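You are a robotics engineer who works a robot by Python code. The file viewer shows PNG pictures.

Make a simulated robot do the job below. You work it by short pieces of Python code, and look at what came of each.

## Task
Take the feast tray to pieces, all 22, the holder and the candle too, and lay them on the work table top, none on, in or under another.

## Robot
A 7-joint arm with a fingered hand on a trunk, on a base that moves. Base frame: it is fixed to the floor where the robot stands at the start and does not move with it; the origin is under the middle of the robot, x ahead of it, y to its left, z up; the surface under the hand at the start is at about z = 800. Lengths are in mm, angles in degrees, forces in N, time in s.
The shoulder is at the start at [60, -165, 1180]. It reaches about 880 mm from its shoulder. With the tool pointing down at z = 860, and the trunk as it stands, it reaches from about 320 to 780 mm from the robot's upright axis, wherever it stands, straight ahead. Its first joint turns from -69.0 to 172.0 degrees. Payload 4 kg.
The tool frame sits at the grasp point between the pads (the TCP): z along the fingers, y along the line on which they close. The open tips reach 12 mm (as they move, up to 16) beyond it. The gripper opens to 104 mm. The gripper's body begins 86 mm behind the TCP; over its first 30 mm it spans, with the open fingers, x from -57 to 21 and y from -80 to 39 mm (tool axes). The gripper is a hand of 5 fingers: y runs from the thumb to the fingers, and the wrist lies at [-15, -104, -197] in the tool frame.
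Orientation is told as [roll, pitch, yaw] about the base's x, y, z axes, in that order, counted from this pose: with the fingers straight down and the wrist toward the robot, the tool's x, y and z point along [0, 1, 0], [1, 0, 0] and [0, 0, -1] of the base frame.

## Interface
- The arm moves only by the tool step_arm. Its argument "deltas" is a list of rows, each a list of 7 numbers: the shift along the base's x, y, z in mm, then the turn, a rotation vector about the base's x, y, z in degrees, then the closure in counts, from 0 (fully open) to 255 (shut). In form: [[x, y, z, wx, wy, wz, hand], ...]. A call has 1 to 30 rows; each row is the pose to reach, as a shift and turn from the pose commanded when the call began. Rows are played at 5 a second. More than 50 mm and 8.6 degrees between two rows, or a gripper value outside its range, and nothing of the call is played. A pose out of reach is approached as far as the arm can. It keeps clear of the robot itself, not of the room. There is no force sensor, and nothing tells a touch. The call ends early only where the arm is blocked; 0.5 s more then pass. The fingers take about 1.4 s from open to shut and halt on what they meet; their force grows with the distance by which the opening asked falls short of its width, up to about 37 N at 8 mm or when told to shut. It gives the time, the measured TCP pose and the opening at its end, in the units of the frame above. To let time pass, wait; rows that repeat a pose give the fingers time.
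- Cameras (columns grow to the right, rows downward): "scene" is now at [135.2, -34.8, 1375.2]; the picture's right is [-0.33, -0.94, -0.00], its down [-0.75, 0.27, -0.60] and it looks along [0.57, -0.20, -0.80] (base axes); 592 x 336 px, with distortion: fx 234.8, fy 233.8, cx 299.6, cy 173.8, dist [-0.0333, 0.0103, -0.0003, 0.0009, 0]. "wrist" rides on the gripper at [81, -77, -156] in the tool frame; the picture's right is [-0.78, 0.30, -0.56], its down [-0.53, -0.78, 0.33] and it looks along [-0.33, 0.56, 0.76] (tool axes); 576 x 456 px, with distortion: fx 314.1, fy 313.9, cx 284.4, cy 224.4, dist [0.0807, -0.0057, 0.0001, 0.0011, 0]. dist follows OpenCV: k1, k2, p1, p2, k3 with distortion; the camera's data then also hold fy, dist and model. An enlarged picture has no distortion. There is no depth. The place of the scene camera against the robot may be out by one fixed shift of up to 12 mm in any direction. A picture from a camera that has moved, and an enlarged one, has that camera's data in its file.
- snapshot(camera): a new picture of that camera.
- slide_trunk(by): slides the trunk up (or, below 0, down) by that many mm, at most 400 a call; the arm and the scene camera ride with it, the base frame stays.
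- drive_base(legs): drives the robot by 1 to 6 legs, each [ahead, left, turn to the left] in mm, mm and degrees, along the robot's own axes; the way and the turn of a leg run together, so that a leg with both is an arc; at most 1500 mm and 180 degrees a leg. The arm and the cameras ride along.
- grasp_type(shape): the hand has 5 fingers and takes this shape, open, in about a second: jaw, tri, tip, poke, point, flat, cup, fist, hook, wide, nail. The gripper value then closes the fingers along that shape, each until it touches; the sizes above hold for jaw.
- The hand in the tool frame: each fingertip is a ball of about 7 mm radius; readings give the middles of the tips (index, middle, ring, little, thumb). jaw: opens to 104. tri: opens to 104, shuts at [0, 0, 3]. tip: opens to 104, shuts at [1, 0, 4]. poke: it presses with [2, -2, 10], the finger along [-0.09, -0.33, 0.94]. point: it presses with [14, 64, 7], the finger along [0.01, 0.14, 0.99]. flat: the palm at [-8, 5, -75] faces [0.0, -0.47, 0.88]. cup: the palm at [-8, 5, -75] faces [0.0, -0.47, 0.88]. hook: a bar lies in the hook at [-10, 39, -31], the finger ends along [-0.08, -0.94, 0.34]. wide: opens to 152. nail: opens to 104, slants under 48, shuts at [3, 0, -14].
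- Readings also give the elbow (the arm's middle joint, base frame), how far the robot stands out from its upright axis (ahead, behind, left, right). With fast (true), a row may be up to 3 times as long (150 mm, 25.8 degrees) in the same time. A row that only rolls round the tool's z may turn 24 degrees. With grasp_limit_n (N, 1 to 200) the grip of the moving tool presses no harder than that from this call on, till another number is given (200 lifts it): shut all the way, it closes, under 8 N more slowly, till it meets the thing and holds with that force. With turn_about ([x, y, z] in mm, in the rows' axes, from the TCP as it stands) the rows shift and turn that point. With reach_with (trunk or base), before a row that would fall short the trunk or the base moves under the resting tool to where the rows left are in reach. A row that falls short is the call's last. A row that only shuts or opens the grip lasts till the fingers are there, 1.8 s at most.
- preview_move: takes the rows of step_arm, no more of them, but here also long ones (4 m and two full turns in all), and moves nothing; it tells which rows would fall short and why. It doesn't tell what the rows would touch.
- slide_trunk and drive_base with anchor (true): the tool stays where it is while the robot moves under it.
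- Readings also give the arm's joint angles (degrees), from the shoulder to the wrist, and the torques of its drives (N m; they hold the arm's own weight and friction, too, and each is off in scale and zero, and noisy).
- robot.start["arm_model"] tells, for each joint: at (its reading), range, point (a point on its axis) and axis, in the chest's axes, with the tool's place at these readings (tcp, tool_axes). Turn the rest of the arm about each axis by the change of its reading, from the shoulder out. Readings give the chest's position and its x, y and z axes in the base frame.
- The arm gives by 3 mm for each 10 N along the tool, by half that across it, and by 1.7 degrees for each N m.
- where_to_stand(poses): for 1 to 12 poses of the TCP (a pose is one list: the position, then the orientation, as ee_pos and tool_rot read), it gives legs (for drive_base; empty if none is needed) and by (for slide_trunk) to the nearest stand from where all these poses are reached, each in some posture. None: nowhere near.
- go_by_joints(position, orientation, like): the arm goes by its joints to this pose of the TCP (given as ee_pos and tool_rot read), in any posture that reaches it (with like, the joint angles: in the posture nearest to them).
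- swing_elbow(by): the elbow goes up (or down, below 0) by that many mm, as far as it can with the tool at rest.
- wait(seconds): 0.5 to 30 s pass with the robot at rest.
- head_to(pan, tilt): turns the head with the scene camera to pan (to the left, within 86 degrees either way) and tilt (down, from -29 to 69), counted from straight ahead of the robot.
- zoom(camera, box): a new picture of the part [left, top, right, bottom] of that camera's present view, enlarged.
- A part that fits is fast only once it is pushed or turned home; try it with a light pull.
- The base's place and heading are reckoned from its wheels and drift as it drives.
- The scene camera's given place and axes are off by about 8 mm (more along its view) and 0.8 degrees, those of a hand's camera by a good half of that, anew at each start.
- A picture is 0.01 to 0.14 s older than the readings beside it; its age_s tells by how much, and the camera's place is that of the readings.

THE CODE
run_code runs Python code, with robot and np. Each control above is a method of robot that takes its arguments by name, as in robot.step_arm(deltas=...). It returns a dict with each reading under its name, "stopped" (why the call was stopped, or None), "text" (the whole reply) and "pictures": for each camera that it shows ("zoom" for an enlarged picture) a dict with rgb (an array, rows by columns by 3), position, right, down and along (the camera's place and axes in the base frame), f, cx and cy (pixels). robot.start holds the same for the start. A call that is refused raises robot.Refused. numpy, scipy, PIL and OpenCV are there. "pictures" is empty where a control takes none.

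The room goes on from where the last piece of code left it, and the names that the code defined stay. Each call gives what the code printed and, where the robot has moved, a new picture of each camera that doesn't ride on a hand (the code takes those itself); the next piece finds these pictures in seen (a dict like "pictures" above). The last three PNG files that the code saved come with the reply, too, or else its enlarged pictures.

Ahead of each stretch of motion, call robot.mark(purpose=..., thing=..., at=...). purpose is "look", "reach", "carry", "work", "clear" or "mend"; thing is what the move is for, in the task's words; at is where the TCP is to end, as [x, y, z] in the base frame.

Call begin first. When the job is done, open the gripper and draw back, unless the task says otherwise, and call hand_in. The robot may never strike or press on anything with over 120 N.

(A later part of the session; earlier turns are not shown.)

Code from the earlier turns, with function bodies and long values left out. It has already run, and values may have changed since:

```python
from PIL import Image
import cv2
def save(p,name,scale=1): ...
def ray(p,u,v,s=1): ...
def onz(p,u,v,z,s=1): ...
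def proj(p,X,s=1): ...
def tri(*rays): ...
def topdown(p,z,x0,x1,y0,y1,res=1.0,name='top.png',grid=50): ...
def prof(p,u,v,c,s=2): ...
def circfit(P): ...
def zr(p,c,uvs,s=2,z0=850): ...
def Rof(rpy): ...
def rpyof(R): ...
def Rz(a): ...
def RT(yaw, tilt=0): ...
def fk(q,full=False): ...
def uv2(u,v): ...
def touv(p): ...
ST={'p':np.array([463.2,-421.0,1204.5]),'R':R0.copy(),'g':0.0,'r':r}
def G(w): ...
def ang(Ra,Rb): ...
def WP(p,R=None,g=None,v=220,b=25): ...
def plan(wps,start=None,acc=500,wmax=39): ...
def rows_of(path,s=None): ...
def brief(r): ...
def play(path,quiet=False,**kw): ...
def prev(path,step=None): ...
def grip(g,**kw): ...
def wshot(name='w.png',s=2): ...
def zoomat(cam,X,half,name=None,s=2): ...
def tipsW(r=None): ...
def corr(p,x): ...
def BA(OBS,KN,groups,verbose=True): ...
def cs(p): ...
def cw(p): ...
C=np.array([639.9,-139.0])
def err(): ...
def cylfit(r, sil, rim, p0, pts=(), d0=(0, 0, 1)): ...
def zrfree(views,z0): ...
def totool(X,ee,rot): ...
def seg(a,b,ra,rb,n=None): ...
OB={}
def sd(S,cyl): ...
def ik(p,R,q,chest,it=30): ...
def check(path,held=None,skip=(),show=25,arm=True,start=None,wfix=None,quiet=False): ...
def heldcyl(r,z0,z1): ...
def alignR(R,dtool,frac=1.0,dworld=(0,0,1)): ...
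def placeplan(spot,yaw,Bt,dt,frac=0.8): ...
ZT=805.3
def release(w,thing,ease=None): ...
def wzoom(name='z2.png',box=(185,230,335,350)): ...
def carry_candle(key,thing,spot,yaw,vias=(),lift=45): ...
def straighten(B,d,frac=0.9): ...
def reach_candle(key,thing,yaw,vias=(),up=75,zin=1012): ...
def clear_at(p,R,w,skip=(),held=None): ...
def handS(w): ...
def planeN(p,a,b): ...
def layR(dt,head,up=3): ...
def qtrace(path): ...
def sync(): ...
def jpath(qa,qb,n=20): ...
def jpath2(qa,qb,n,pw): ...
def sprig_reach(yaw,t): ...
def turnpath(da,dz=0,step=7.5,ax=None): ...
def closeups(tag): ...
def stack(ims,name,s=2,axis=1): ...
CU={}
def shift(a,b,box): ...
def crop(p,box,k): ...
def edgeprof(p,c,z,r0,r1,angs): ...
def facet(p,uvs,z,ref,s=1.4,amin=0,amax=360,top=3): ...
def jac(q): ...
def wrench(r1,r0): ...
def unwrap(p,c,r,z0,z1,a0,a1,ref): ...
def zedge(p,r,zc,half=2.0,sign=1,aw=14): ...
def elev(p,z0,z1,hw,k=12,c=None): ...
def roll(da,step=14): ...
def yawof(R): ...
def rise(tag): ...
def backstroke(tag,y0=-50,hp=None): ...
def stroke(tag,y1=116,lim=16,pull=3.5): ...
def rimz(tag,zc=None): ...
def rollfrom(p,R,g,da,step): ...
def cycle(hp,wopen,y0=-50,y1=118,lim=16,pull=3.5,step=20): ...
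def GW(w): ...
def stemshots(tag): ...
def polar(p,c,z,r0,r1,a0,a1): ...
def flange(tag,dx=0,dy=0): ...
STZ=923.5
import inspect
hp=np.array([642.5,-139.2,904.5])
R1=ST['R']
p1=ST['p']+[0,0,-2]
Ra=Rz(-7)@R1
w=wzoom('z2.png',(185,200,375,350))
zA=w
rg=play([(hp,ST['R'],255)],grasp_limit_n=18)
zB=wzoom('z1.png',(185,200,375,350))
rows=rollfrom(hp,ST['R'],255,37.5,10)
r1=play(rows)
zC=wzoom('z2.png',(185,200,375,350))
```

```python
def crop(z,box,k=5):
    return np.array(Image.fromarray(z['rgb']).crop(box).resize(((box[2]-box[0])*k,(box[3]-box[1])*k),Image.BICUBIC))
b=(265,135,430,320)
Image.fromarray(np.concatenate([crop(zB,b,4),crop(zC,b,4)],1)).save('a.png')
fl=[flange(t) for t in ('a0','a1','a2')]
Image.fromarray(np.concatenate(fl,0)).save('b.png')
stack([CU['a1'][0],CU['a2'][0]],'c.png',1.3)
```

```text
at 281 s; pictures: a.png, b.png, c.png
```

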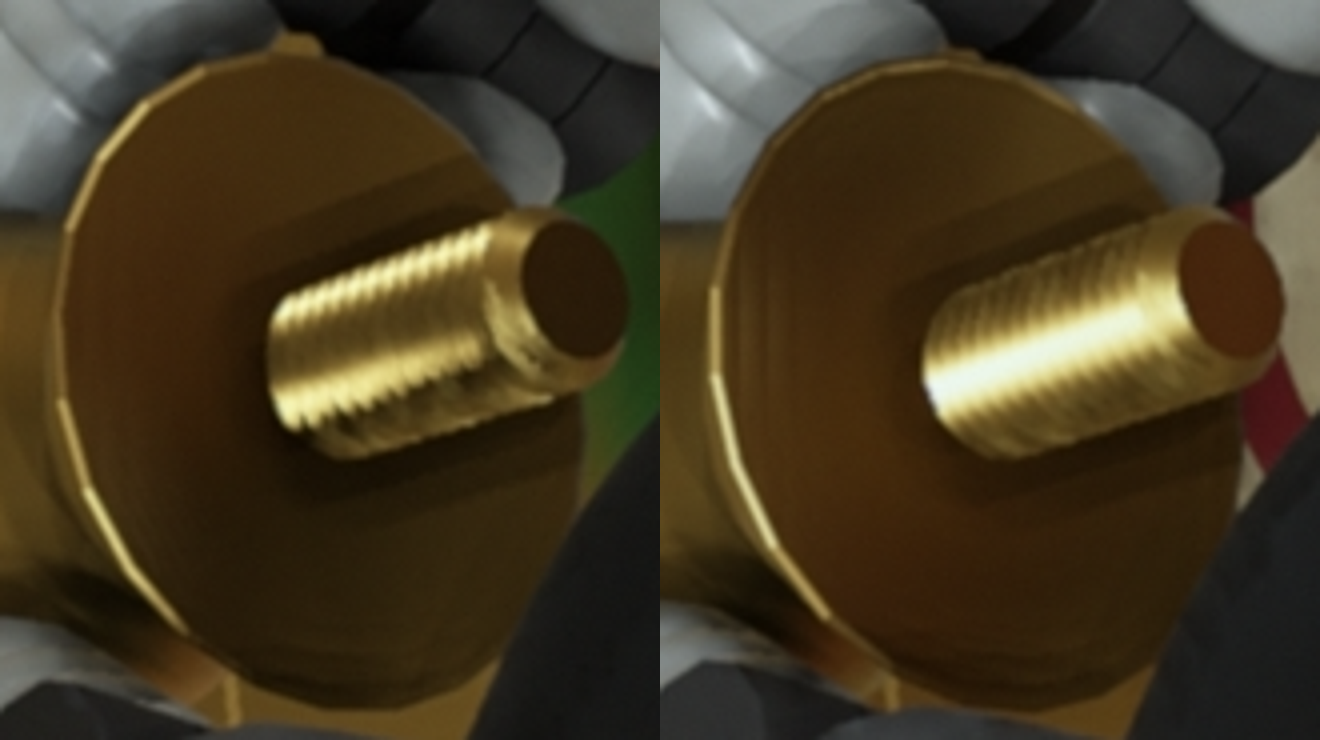

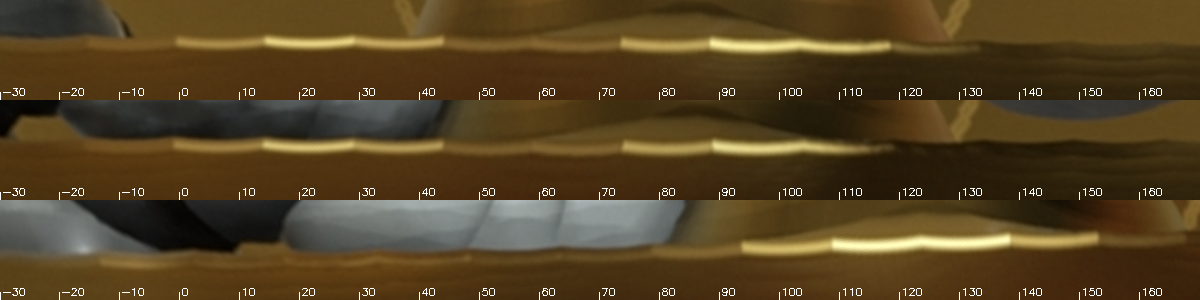

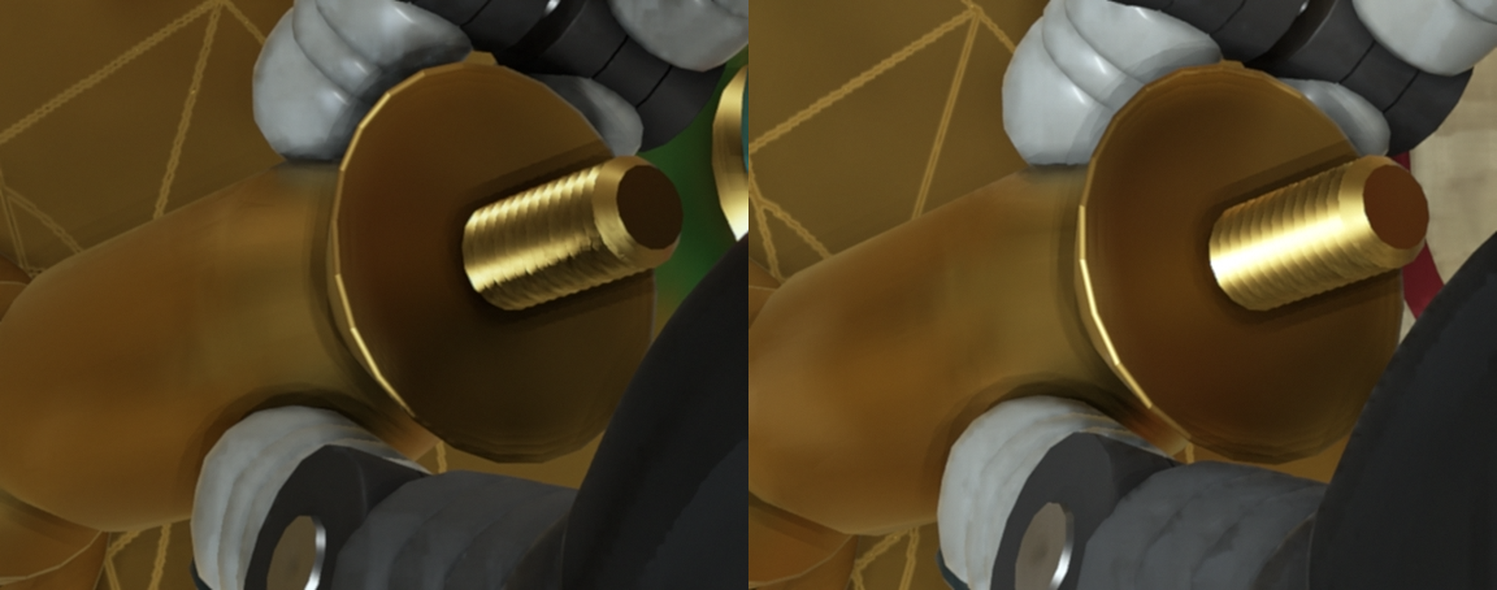

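```python
R3=Rz(8)@ST['R'];hp2=hp+[0,0,2]
rows=[(hp2,R3,255)]+rollfrom(hp2,R3,255,118-yawof(R3),16)
print(prev(rows));check(rows,skip=('stem',),wfix=25)
r2=play(rows)
print(r2['fingertips'],r2['width'])
stemshots('a3')
zD=wzoom('z2.png',(185,200,375,350))
fl=[flange(t) for t in ('a1','a2','a3')]
Image.fromarray(np.concatenate(fl,0)).save('b.png')
```

```text
preview: 10 rows; every row is in reach
True
clearance [] | q end [  79.   17.  -80.   24.  114.  -97. -111.]
t 283.1 pos [643.7, -138.9, 907.8] err [1.2 0.3 1.3] rot [-0.6, -0.1, 118.0] aerr 0.6 w 17.3 stopped None
  q [78.9, 18.6, -76.7, 28.5, 111.8, -96.9, -108.3] tq [19.84, -1.91, 3.31, 1.36, 0.84, -0.23, -0.18] elbow [384.0, -252.4, 1135.7] chest z 1195.4
[[8.7, 15.0, 3.3], [-9.3, 14.2, 4.5], [-25.3, -4.0, -65.3], [-37.2, -5.0, -70.9], [0.9, -15.7, 3.2]] 17.3
at 283 s; pictures: scene, z2.png, b.png
```

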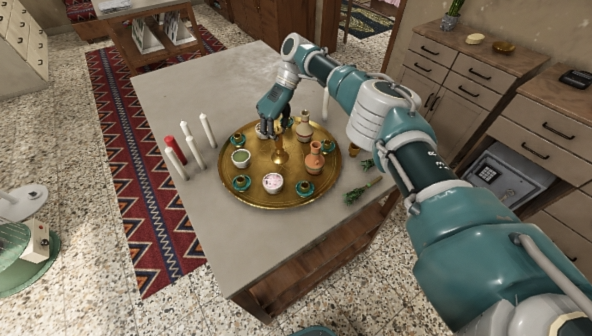

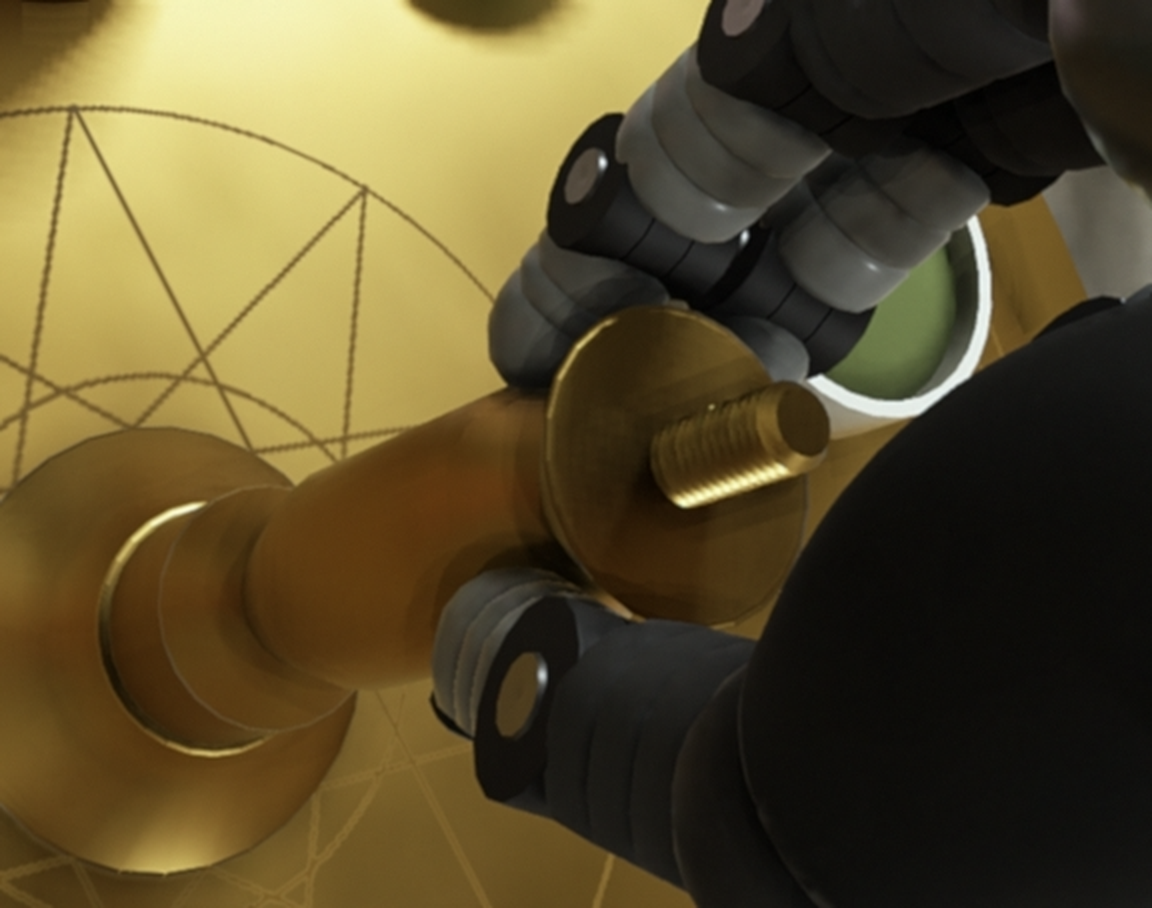

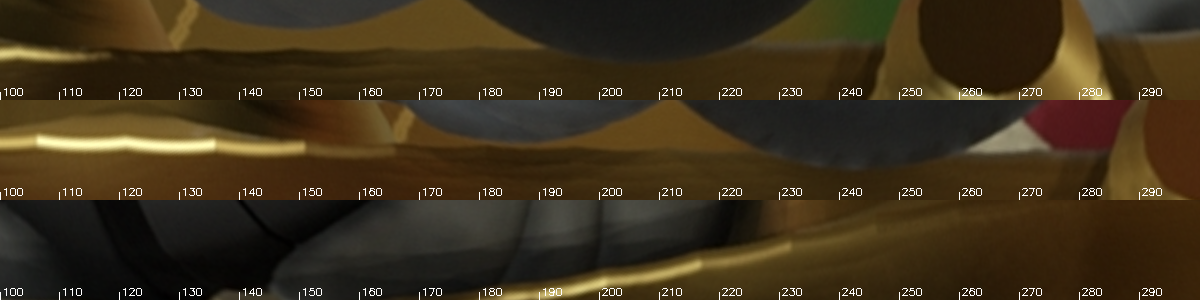

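```python
ims=[elev(CU[t][2],805,860,24,k=10) for t in ('a0','a2','a3')]
Image.fromarray(np.concatenate(ims,1)).save('a.png')
for t in ('a0','a2','a3'): print(t,CU[t][2]['position'])
```

```text
a0 [ 136.5  -32.2 1388.2]
a2 [ 135.9  -33.2 1390.3]
a3 [ 136.9  -32.8 1388.5]
at 283 s; pictures: a.png
```

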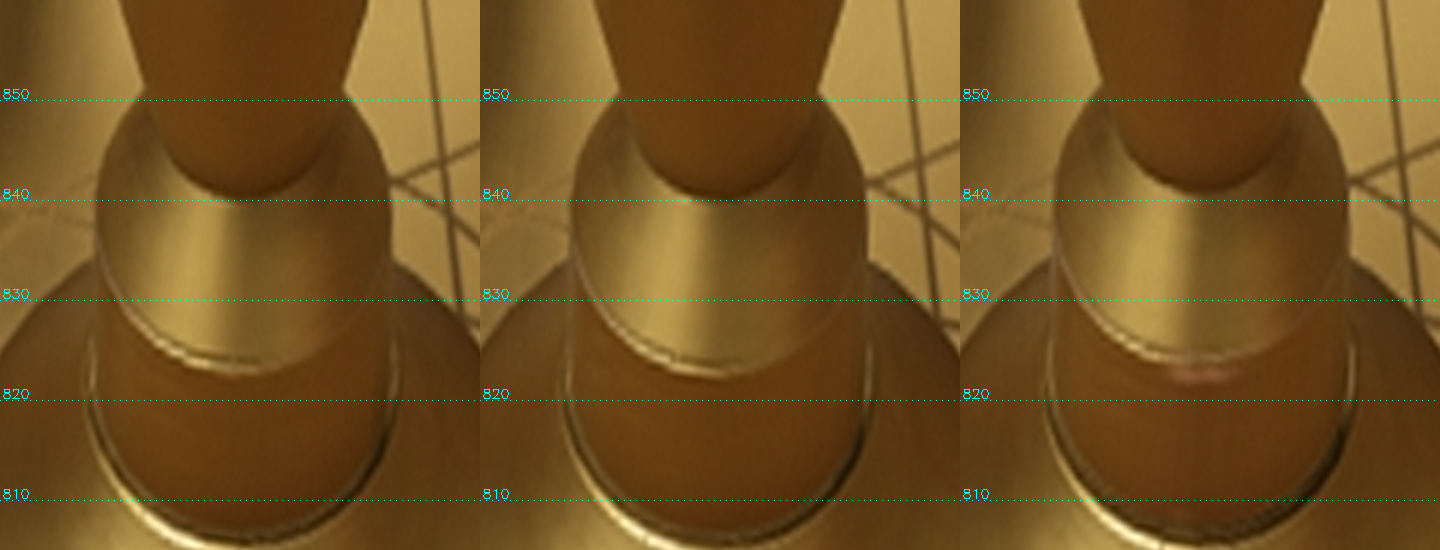

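```python
def prof(p):
    im=elev(p,800,865,24,k=10)[:,:,0].astype(float) if False else None
    c=C;k=10
    n=np.array([c[0]-p['position'][0],c[1]-p['position'][1]]);n/=np.linalg.norm(n);lat=np.array([n[1],-n[0]])
    L,Z=np.meshgrid(np.arange(-32,32,1/k),np.arange(875,785,-1/k));X=np.stack([c[0]+L*lat[0],c[1]+L*lat[1],Z],-1).reshape(-1,3)
    uv=proj(p,X).reshape(L.shape+(2,)).astype(np.float32);return cv2.remap(p['rgb'],uv[...,0],uv[...,1],cv2.INTER_CUBIC).astype(np.float32).mean(2)
def shift(A,B,z0,z1,l0,l1,up=100,dn=20):
    r0,r1=int((875-z1)*10),int((875-z0)*10);c0,c1=int((l0+32)*10),int((l1+32)*10)
    T=A[r0:r1,c0:c1];S=B[max(r0-up,0):r1+dn,c0-15:c1+15]
    m=cv2.matchTemplate(S,T,cv2.TM_CCOEFF_NORMED);i,j=np.unravel_index(m.argmax(),m.shape)
    return (r0-max(r0-up,0)-i)/10,(j-15)/10,round(float(m.max()),2)
A0=prof(CU['a0'][2])
def rise(tag):
    B=prof(CU[tag][2]);a=shift(A0,B,826,846,-13,13,up=200);b=shift(A0,B,792,805,-20,20,up=20)
    return round(a[0]-b[0],1),a,b
for t in ('a1','a2','a3'): print(t,rise(t))
RS=rise('a3')[0];NS=1
def stroke(n=1,pull=3.0):
    global RS,NS
    for i in range(n):
        r=cycle([642.6,-139.2,902+RS],44,lim=16,pull=pull)
        NS+=1;stemshots(f'k{NS}');rs=rise(f'k{NS}');print('stroke',NS,'rise',rs,r['fingertips'][0],r['fingertips'][4])
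        d=rs[0]-RS;RS=rs[0]
        if d>1.3 or d<0.15 or rs[1][2]<0.7: print('CHECK');break
stroke(2)
Image.fromarray(np.concatenate([elev(CU[t][2],805,860,24,k=10) for t in ('a3',f'k{NS-1}' if NS>2 else 'a3',f'k{NS}')],1)).save('a.png')
```

```text
a1 (np.float64(0.0), (np.float64(0.1), np.float64(-0.4), 1.0), (np.float64(0.1), np.float64(-0.3), 1.0))
a2 (np.float64(0.2), (np.float64(-0.1), np.float64(-0.5), 0.99), (np.float64(-0.3), np.float64(-0.5), 1.0))
a3 (np.float64(0.7), (np.float64(0.7), np.float64(-0.3), 1.0), (np.float64(0.0), np.float64(-0.2), 1.0))
preview: 25 rows; every row is in reach
t 291.0 pos [643.4, -140.9, 905.0] err [ 0.8 -1.7 -0.7] rot [-0.6, -0.3, 118.3] aerr 0.7 w 16.9 stopped None
  q [78.5, 18.5, -75.3, 28.4, 110.4, -97.4, -108.5] tq [23.33, -1.66, 4.63, 2.04, 1.43, -0.22, -0.13] elbow [385.2, -254.0, 1137.4] chest z 1195.7
stroke 2 rise (np.float64(1.3), (np.float64(1.3), np.float64(-0.2), 1.0), (np.float64(0.0), np.float64(-0.2), 1.0)) [8.8, 15.2, 4.8] [0.5, -16.5, 3.6]
preview: 25 rows; every row is in reach
t 298.8 pos [643.7, -139.0, 905.4] err [ 1.1  0.2 -0.9] rot [-0.5, -0.5, 118.4] aerr 0.8 w 15.2 stopped None
  q [78.2, 18.1, -73.8, 28.0, 109.1, -97.8, -108.7] tq [23.19, -1.7, 4.27, 1.91, 1.26, -0.71, -0.08] elbow [386.7, -252.1, 1134.0] chest z 1196.2
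stroke 3 rise (np.float64(1.8), (np.float64(1.8), np.float64(-0.1), 1.0), (np.float64(0.0), np.float64(-0.1), 1.0)) [8.5, 15.3, 3.9] [0.5, -16.5, 3.6]
at 299 s; pictures: scene, a.png
```

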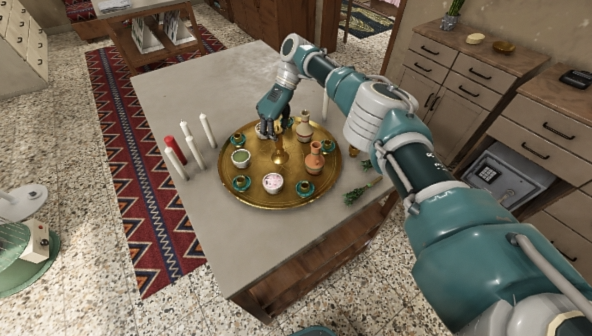

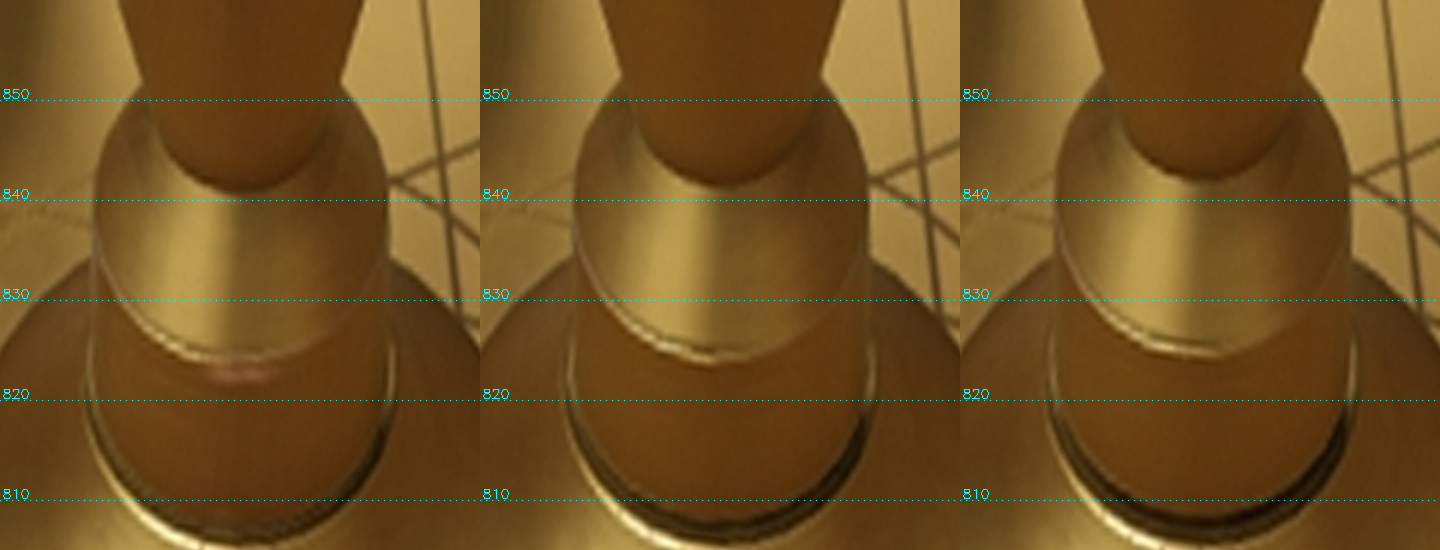

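```python
def stroke(n=1,pull=3.5):
    global RS,NS
    for i in range(n):
        r=cycle([642.6,-139.2,902+RS],44,lim=16,pull=pull)
        NS+=1;stemshots(f'k{NS}');rs=rise(f'k{NS}');print('stroke',NS,'rise',rs,r['fingertips'][0],r['fingertips'][4])
        d=rs[0]-RS;RS=rs[0]
        if d>0.95 or d<0.25 or rs[1][2]<0.8 or err()[2]>0.2 or abs(rs[1][1])>0.9: print('CHECK');break
stroke(4)
Image.fromarray(np.concatenate([elev(CU[t][2],805,860,24,k=10) for t in ('a3',f'k{NS-1}',f'k{NS}')],1)).save('a.png')
```

```text
preview: 25 rows; every row is in reach
t 306.7 pos [643.9, -138.7, 905.9] err [ 1.3  0.5 -1.4] rot [-0.5, -0.3, 118.2] aerr 0.6 w 16.2 stopped None
  q [78.2, 18.3, -74.5, 28.2, 109.8, -97.5, -108.6] tq [23.23, -0.73, 4.59, 1.74, 1.27, -0.35, -0.12] elbow [383.3, -252.2, 1135.6] chest z 1197.7
stroke 4 rise (np.float64(2.5), (np.float64(2.4), np.float64(-0.6), 1.0), (np.float64(-0.1), np.float64(-0.5), 1.0)) [8.8, 15.0, 3.9] [0.7, -18.0, 3.2]
preview: 25 rows; every row is in reach
t 314.8 pos [644.3, -140.5, 907.2] err [ 1.7 -1.3 -0.8] rot [-1.0, -0.2, 118.0] aerr 1.0 w 18.5 stopped None
  q [78.4, 18.8, -74.8, 29.0, 110.1, -97.0, -108.2] tq [22.92, -1.3, 4.51, 1.37, 0.91, 0.23, -0.25] elbow [382.7, -255.7, 1133.2] chest z 1196.8
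stroke 5 rise (np.float64(2.9), (np.float64(3.0), np.float64(-0.1), 1.0), (np.float64(0.1), np.float64(-0.1), 1.0)) [9.3, 16.5, 3.9] [1.0, -16.6, 3.1]
preview: 25 rows; every row is in reach
t 322.5 pos [643.4, -138.9, 907.1] err [ 0.8  0.3 -1.3] rot [-0.3, -0.5, 118.4] aerr 0.7 w 17.8 stopped None
  q [79.0, 18.2, -76.3, 27.6, 111.4, -97.7, -108.8] tq [24.32, -0.97, 4.41, 1.03, 0.96, -0.24, -0.1] elbow [384.6, -252.9, 1138.3] chest z 1194.0
stroke 6 rise (np.float64(3.6), (np.float64(3.5), np.float64(-0.5), 1.0), (np.float64(-0.1), np.float64(-0.5), 1.0)) [8.8, 16.6, 4.6] [0.5, -17.1, 3.0]
preview: 25 rows; every row is in reach
t 330.2 pos [644.1, -138.9, 908.9] err [ 1.5  0.3 -0.2] rot [-0.7, -0.1, 118.0] aerr 0.7 w 17.9 stopped None
  q [79.4, 19.2, -76.7, 29.8, 111.8, -97.0, -107.3] tq [23.25, -2.02, 4.88, 1.68, 1.5, -0.08, -0.17] elbow [380.6, -257.1, 1136.0] chest z 1192.5
stroke 7 rise (np.float64(4.1), (np.float64(4.1), np.float64(-0.8), 1.0), (np.float64(0.0), np.float64(-0.7), 1.0)) [8.8, 16.6, 4.6] [0.5, -17.1, 3.0]
at 330 s; pictures: scene, a.png
```

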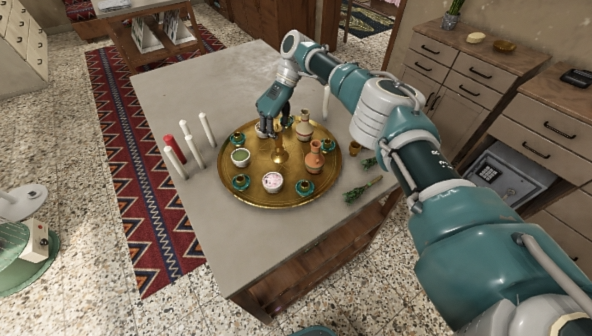

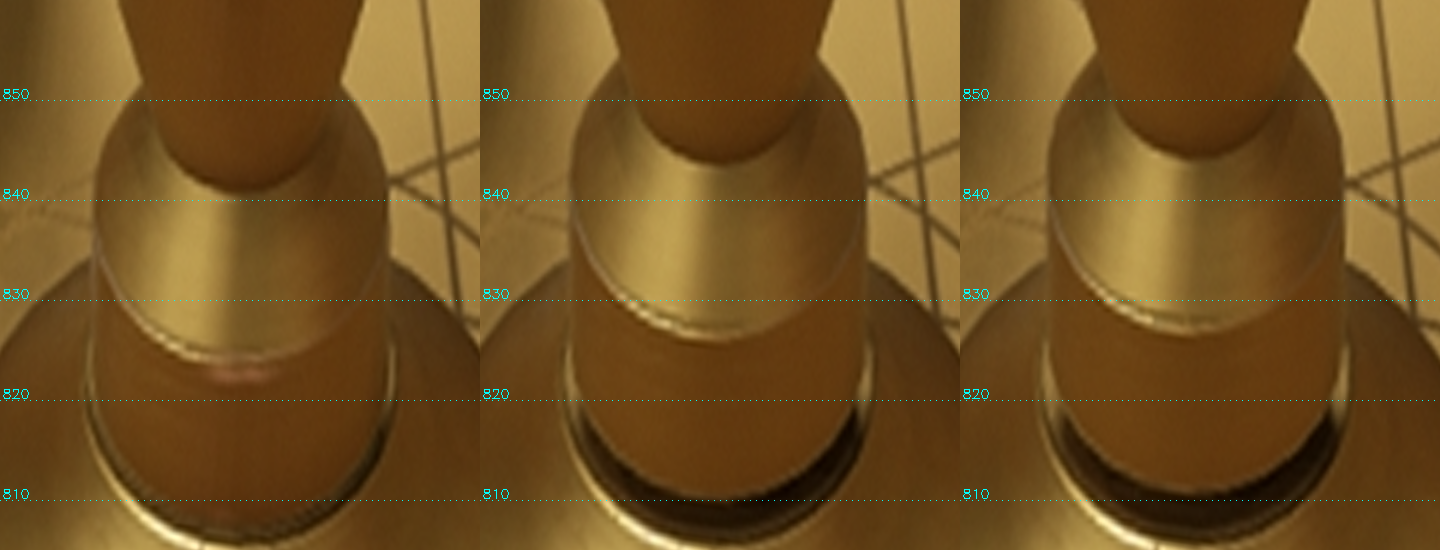

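```python
stroke(4)
Image.fromarray(np.concatenate([elev(CU[t][2],805,860,24,k=10) for t in ('a3',f'k{NS-1}',f'k{NS}')],1)).save('a.png')
```

```text
preview: 25 rows; every row is in reach
t 337.9 pos [641.7, -139.7, 908.5] err [-0.9 -0.5 -1.1] rot [-0.3, -0.3, 118.0] aerr 0.4 w 18.2 stopped None
  q [78.5, 18.4, -74.7, 28.3, 110.0, -97.5, -108.1] tq [23.27, -1.67, 4.45, 1.74, 1.24, -0.16, -0.19] elbow [380.5, -252.2, 1136.7] chest z 1198.6
stroke 8 rise (np.float64(4.7), (np.float64(4.6), np.float64(-0.7), 1.0), (np.float64(-0.1), np.float64(-0.7), 1.0)) [7.8, 16.3, 4.3] [0.5, -17.1, 3.0]
preview: 25 rows; every row is in reach
t 346.1 pos [642.8, -139.3, 908.9] err [ 0.2 -0.1 -1.3] rot [-0.2, 0.0, 118.3] aerr 0.4 w 18.0 stopped None
  q [79.6, 18.5, -76.7, 28.4, 111.5, -97.7, -108.0] tq [22.65, 0.63, 3.85, 1.41, 0.56, -0.38, -0.05] elbow [381.7, -253.4, 1136.5] chest z 1192.8
stroke 9 rise (np.float64(6.6), (np.float64(6.6), np.float64(-0.3), 1.0), (np.float64(0.0), np.float64(-0.2), 1.0)) [9.5, 15.7, 3.8] [0.0, -17.0, 2.6]
CHECK
at 346 s; pictures: scene, a.png
```

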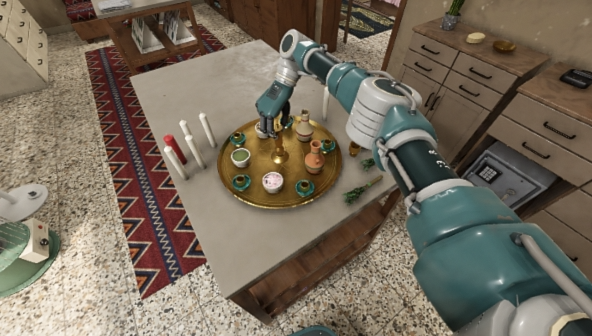

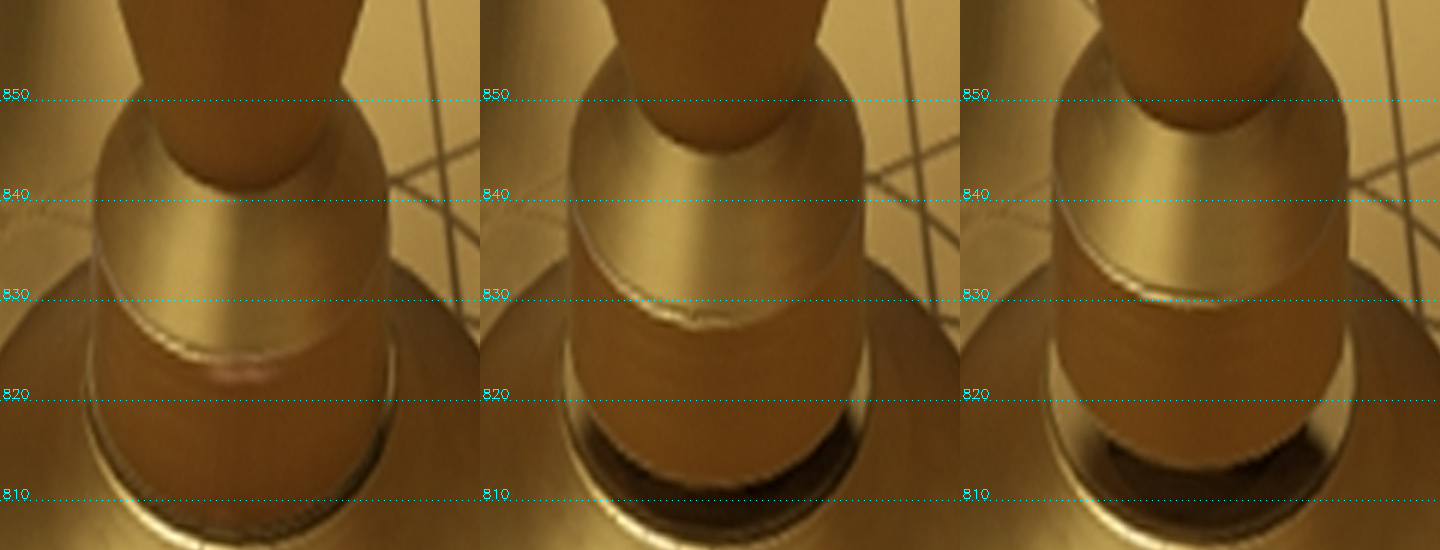

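```python
robot.mark(purpose='carry',thing='stem',at=[642.6,-139.2,945])
rb=ST['r']
path=plan([WP(ST['p']+[0,0,7],v=15)])
play(path);stemshots('l1');print(rise('l1'))
if rise('l1')[0]>RS+4:
    path=plan([WP(ST['p']+[0,0,28],v=45)]);play(path)
stemshots('l2')
z=cs(zoomat('scene',[*C,865],32,'z.png',2))
w=wzoom('z2.png',(165,200,375,365))
Image.fromarray(elev(z,800,930,35,k=7)).save('a.png')
```

```text
t 347.9 pos [641.0, -139.7, 917.9] err [-1.6 -0.5  0.7] rot [-0.1, 0.2, 118.3] aerr 0.4 w 18.2 stopped None
  q [79.8, 19.9, -76.3, 31.7, 111.4, -97.7, -105.8] tq [21.69, 0.26, 4.53, 0.57, 0.64, -0.33, -0.11] elbow [381.9, -263.6, 1139.1] chest z 1192.8
(np.float64(11.2), (np.float64(11.2), np.float64(0.2), 0.99), (np.float64(0.0), np.float64(-0.1), 1.0))
t 348.9 pos [641.0, -138.7, 944.3] err [-1.6  0.5 -0.9] rot [-0.1, 0.2, 118.3] aerr 0.4 w 18.1 stopped None
  q [82.4, 20.9, -78.3, 33.6, 114.0, -98.7, -103.8] tq [22.06, 0.79, 4.62, 0.66, 0.56, -0.41, -0.07] elbow [382.6, -265.4, 1156.1] chest z 1193.8
at 349 s; pictures: scene, z.png, z2.png, a.png
```

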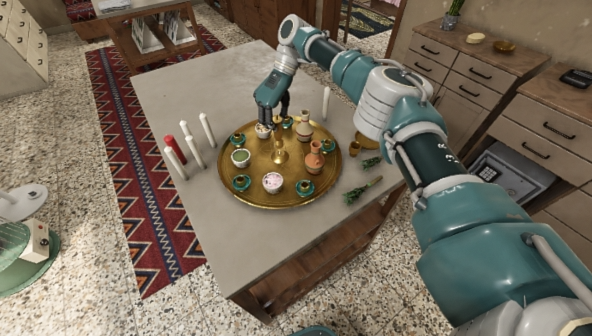

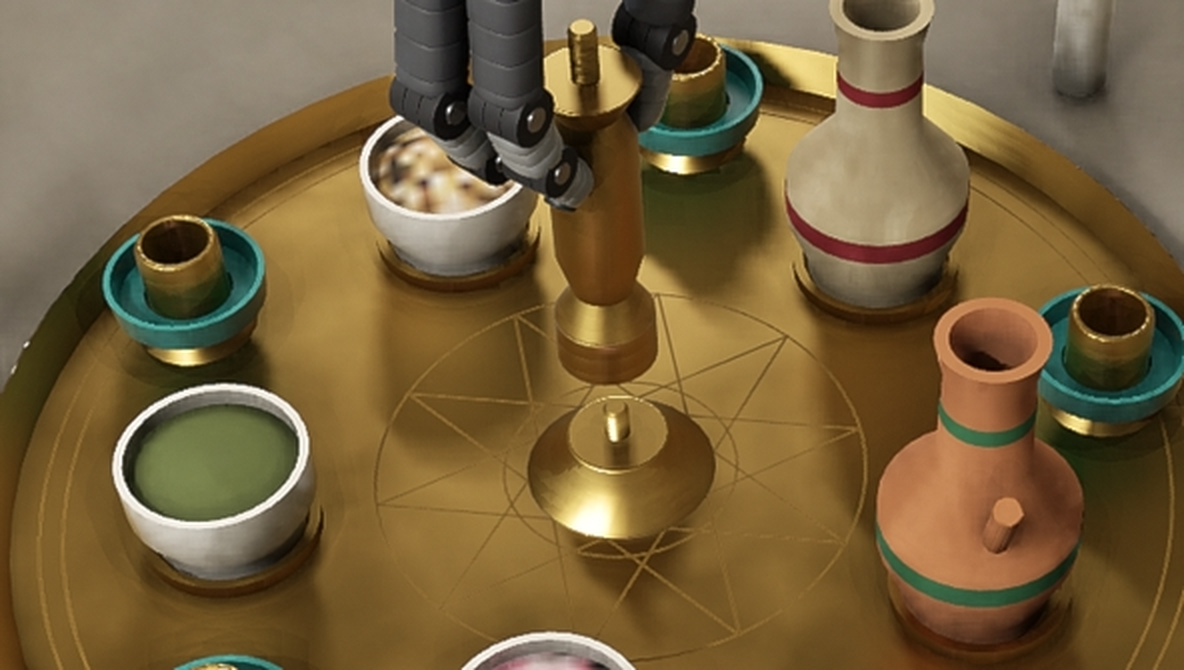

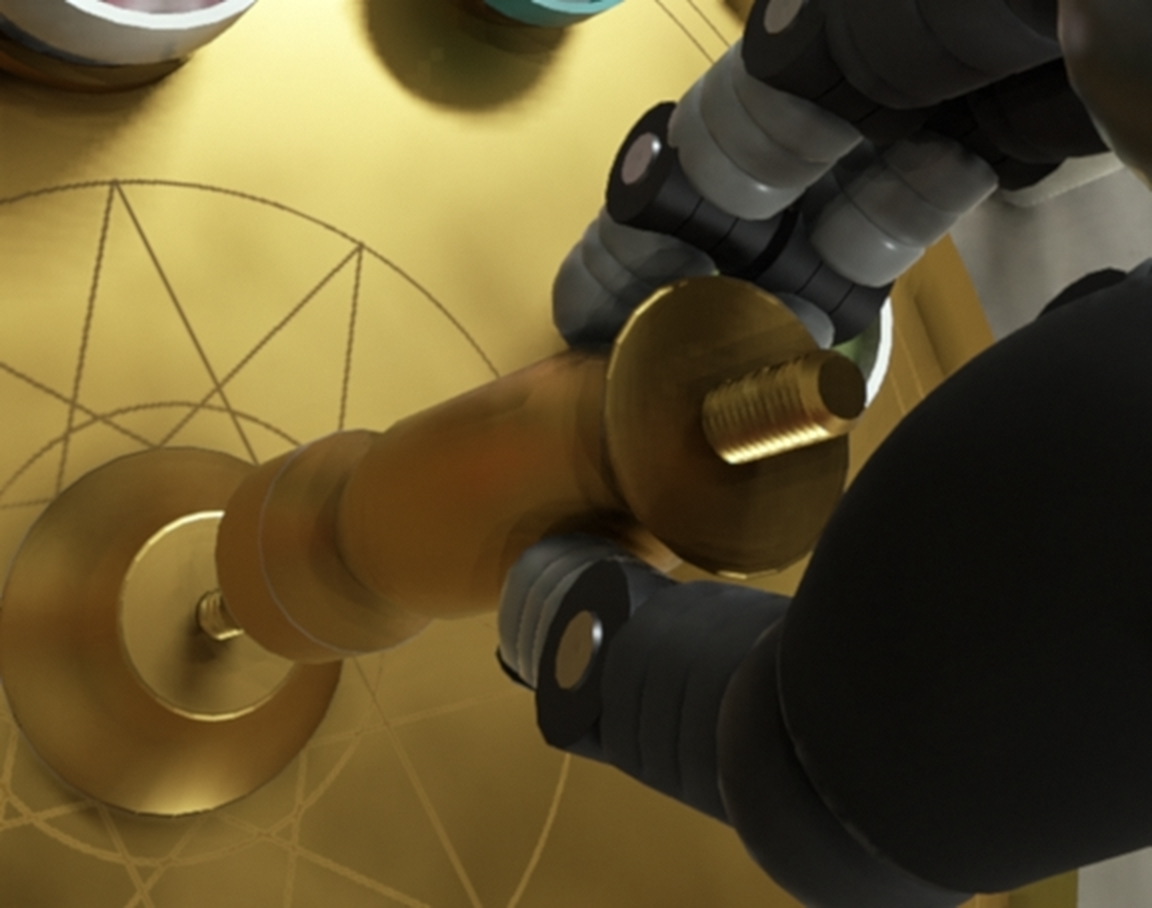

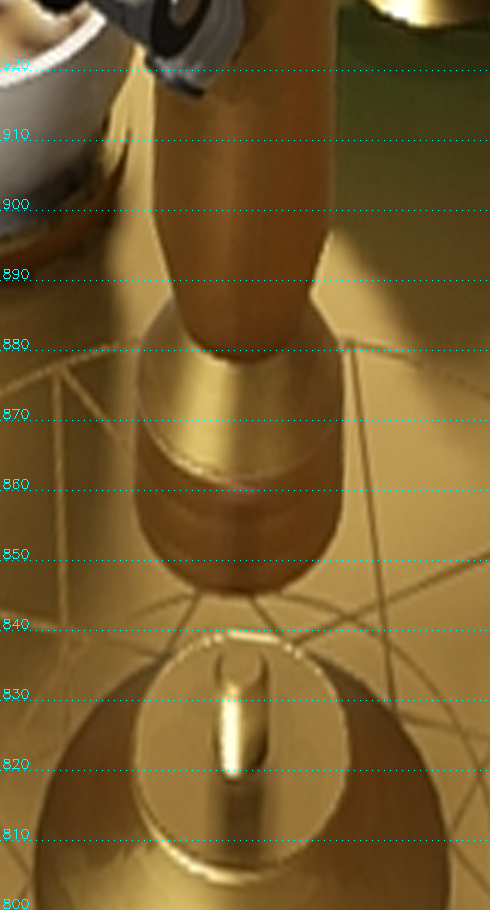

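```python
OB.pop('stem',None);OB['foot']=[(641,-138.5,30,808,818),(641,-138.5,16,808,823),(641,-138.5,4,808,834)]
tgt=uv2(-238,-288);print(tgt)
zs=cs(zoomat('scene',[*tgt,ZT],45,None))
im=zs['rgb'].copy()
def circ(im,p,c,r,z,col=(255,0,255)):
    a=np.linspace(0,2*np.pi,60);uv=proj(p,np.c_[c[0]+r*np.cos(a),c[1]+r*np.sin(a),np.full(60,z)])
    cv2.polylines(im,[np.round(uv*16).astype(np.int32)],True,col,1,cv2.LINE_AA,4)
circ(im,zs,tgt,15,ZT);Image.fromarray(im).resize((1184,672)).save('a.png')
held=heldcyl(15,0,84)
zp=ZT+83.2
path=plan([WP([636,-160,985],RT(112),v=120,b=25),WP([622,-255,990],RT(88),v=200,b=60),WP([*tgt,975],RT(15),v=200,b=50),WP([*tgt,zp+14],RT(10),v=120)])
print(prev(path));check(path,held=held,wfix=25,show=45);print(qtrace(path)[::3])
```

```text
[ 485.1 -479.1]
preview: 20 rows; every row is in reach
True
clearance [(6, 'held', 'table', 19), (21, 'held', 'sprig1', 19), (23, 'held', 'foot', 0), (35, 'held', 'jugO', 5), (41, 'held', 'holder', 10), (43, 'held', 'jugB', 4)] | q end [ 67.  91. -84.  93.  98. -37. -13.]
[[  83.   22.  -78.   34.  115.  -99. -103.    0.]
 [  83.   36.  -76.   48.  116.  -93.  -88.    0.]
 [  81.   51.  -75.   62.  116.  -82.  -72.    0.]
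 [  77.   67.  -75.   77.  114.  -70.  -55.    0.]
 [  75.   81.  -76.   86.  110.  -59.  -39.    0.]
 [  73.   91.  -78.   92.  103.  -50.  -21.    0.]
 [  68.   91.  -83.   93.   99.  -39.  -14.    0.]]
at 349 s; pictures: scene, a.png
```

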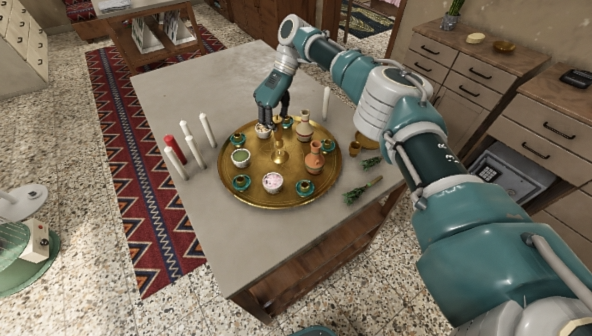

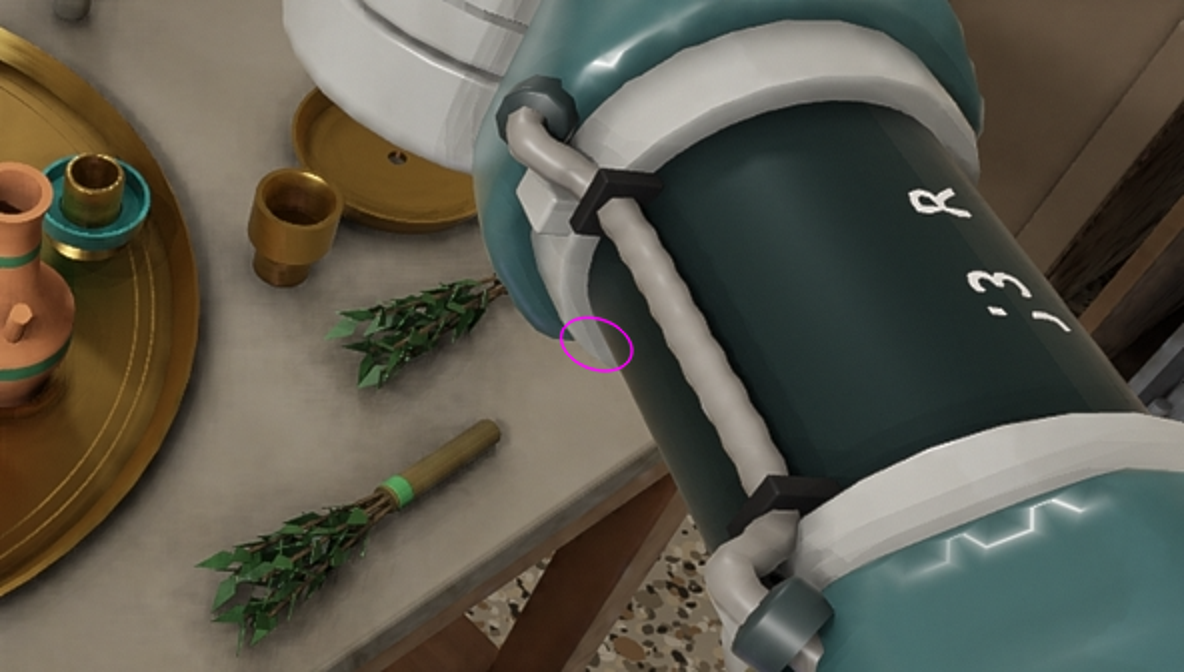

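```python
robot.mark(purpose='carry',thing='stem',at=[*tgt,zp])
r=play(path)
w=wzoom('z2.png',(135,180,385,378))
zs=cs(zoomat('scene',[*tgt,ZT+50],45,'z.png'))
print(r['fingertips'])
```

```text
t 353.4 pos [483.5, -479.8, 903.2] err [-1.6 -0.7  0.7] rot [-0.1, 0.1, 10.4] aerr 0.4 w 18.1 stopped None
  q [63.3, 91.0, -79.3, 94.2, 95.8, -37.5, -11.0] tq [8.1, 7.12, 8.49, -0.7, -0.07, 0.83, -0.11] elbow [73.0, -504.1, 1192.0] chest z 1194.6
[[8.8, 15.0, 3.0], [-9.3, 14.5, 3.6], [-24.6, -3.7, -64.8], [-37.4, -4.3, -70.9], [0.4, -18.2, 3.8]]
at 353 s; pictures: scene, z2.png, z.png
```

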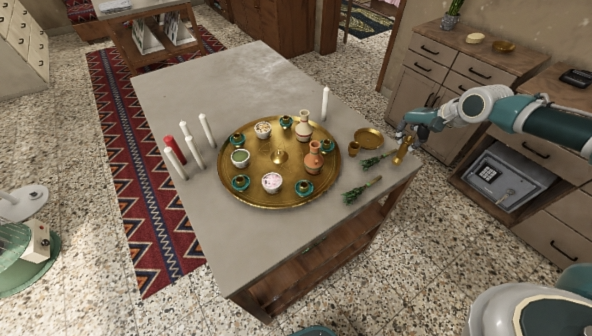

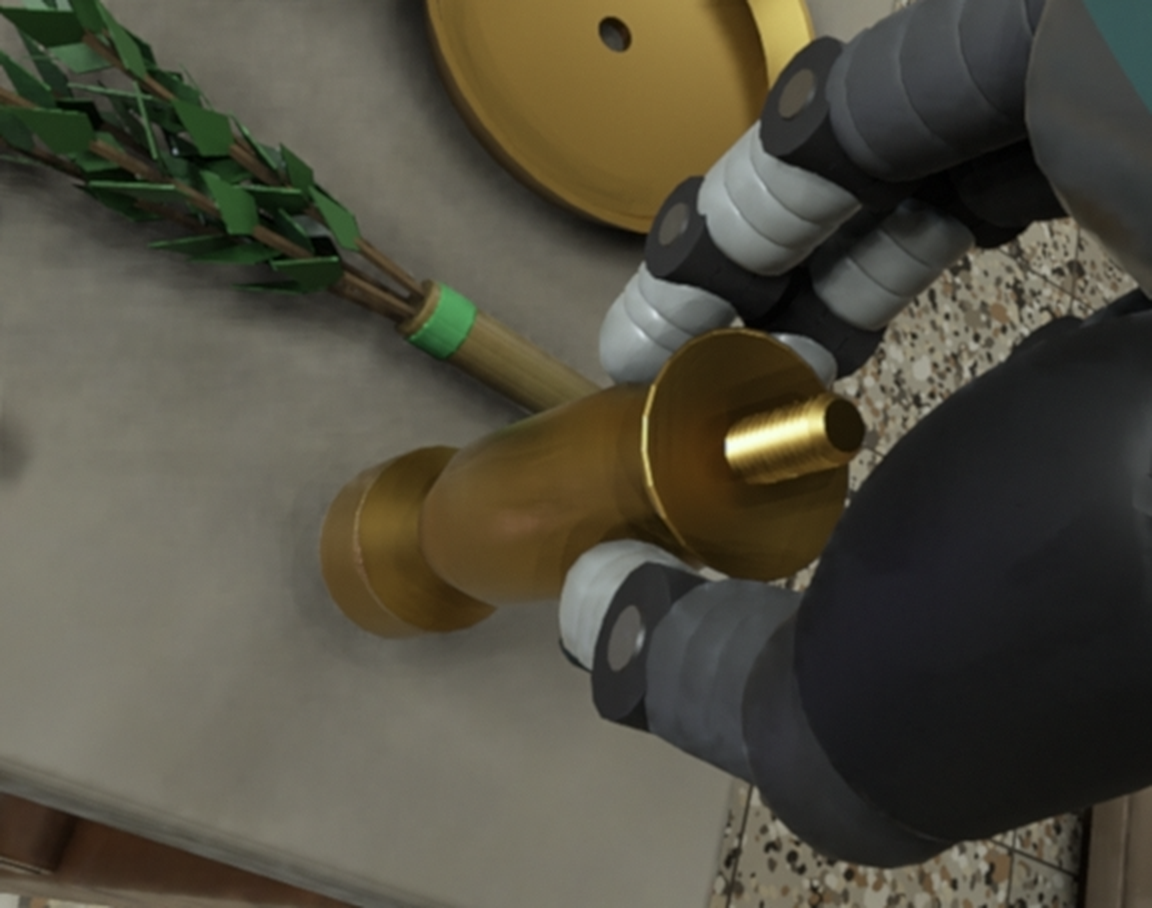

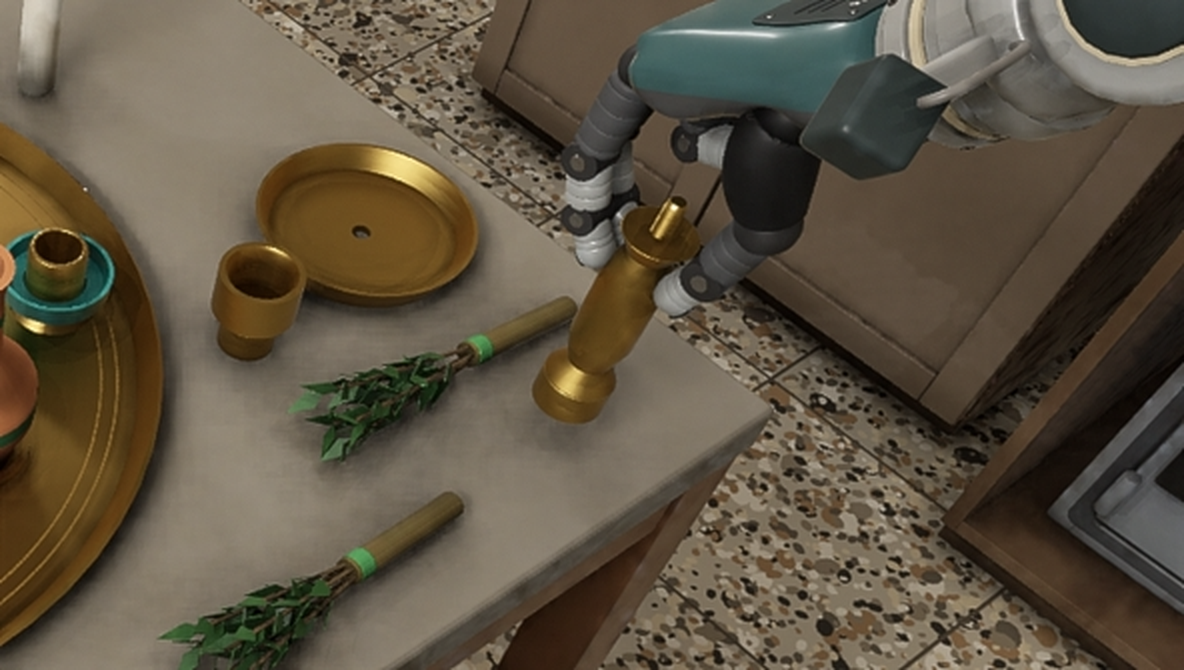

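```python
T,e=tri(ray(w,845,423,2),ray(zs,679,201,2));print('top',T,e,T-np.array(r['ee_pos']))
def over(p,items,name):
    im=np.array(Image.fromarray(p['rgb']).resize((p['rgb'].shape[1]*2,p['rgb'].shape[0]*2),Image.LANCZOS))
    for c,rr,z in items:
        a=np.linspace(0,2*np.pi,60);uv=proj(p,np.c_[c[0]+rr*np.cos(a),c[1]+rr*np.sin(a),np.full(60,z)],2)
        cv2.polylines(im,[np.round(uv*16).astype(np.int32)],True,(255,0,255),1,cv2.LINE_AA,4)
    Image.fromarray(im).save(name)
Tw=onz(w,845,423,T[2],2);Ts=onz(zs,679,201,T[2],2)
its=lambda T:[(T,14.7,T[2]-17.5),(T,15,T[2]-104),(T,15,T[2]-118.5)]
over(w,its(Tw),'a.png');over(zs,its(Ts),'b.png')
```

```text
top [ 479.3 -477.8  938.6] [0.3, 0.3] [-4.2  2.  35.4]
at 353 s; pictures: a.png, b.png
```

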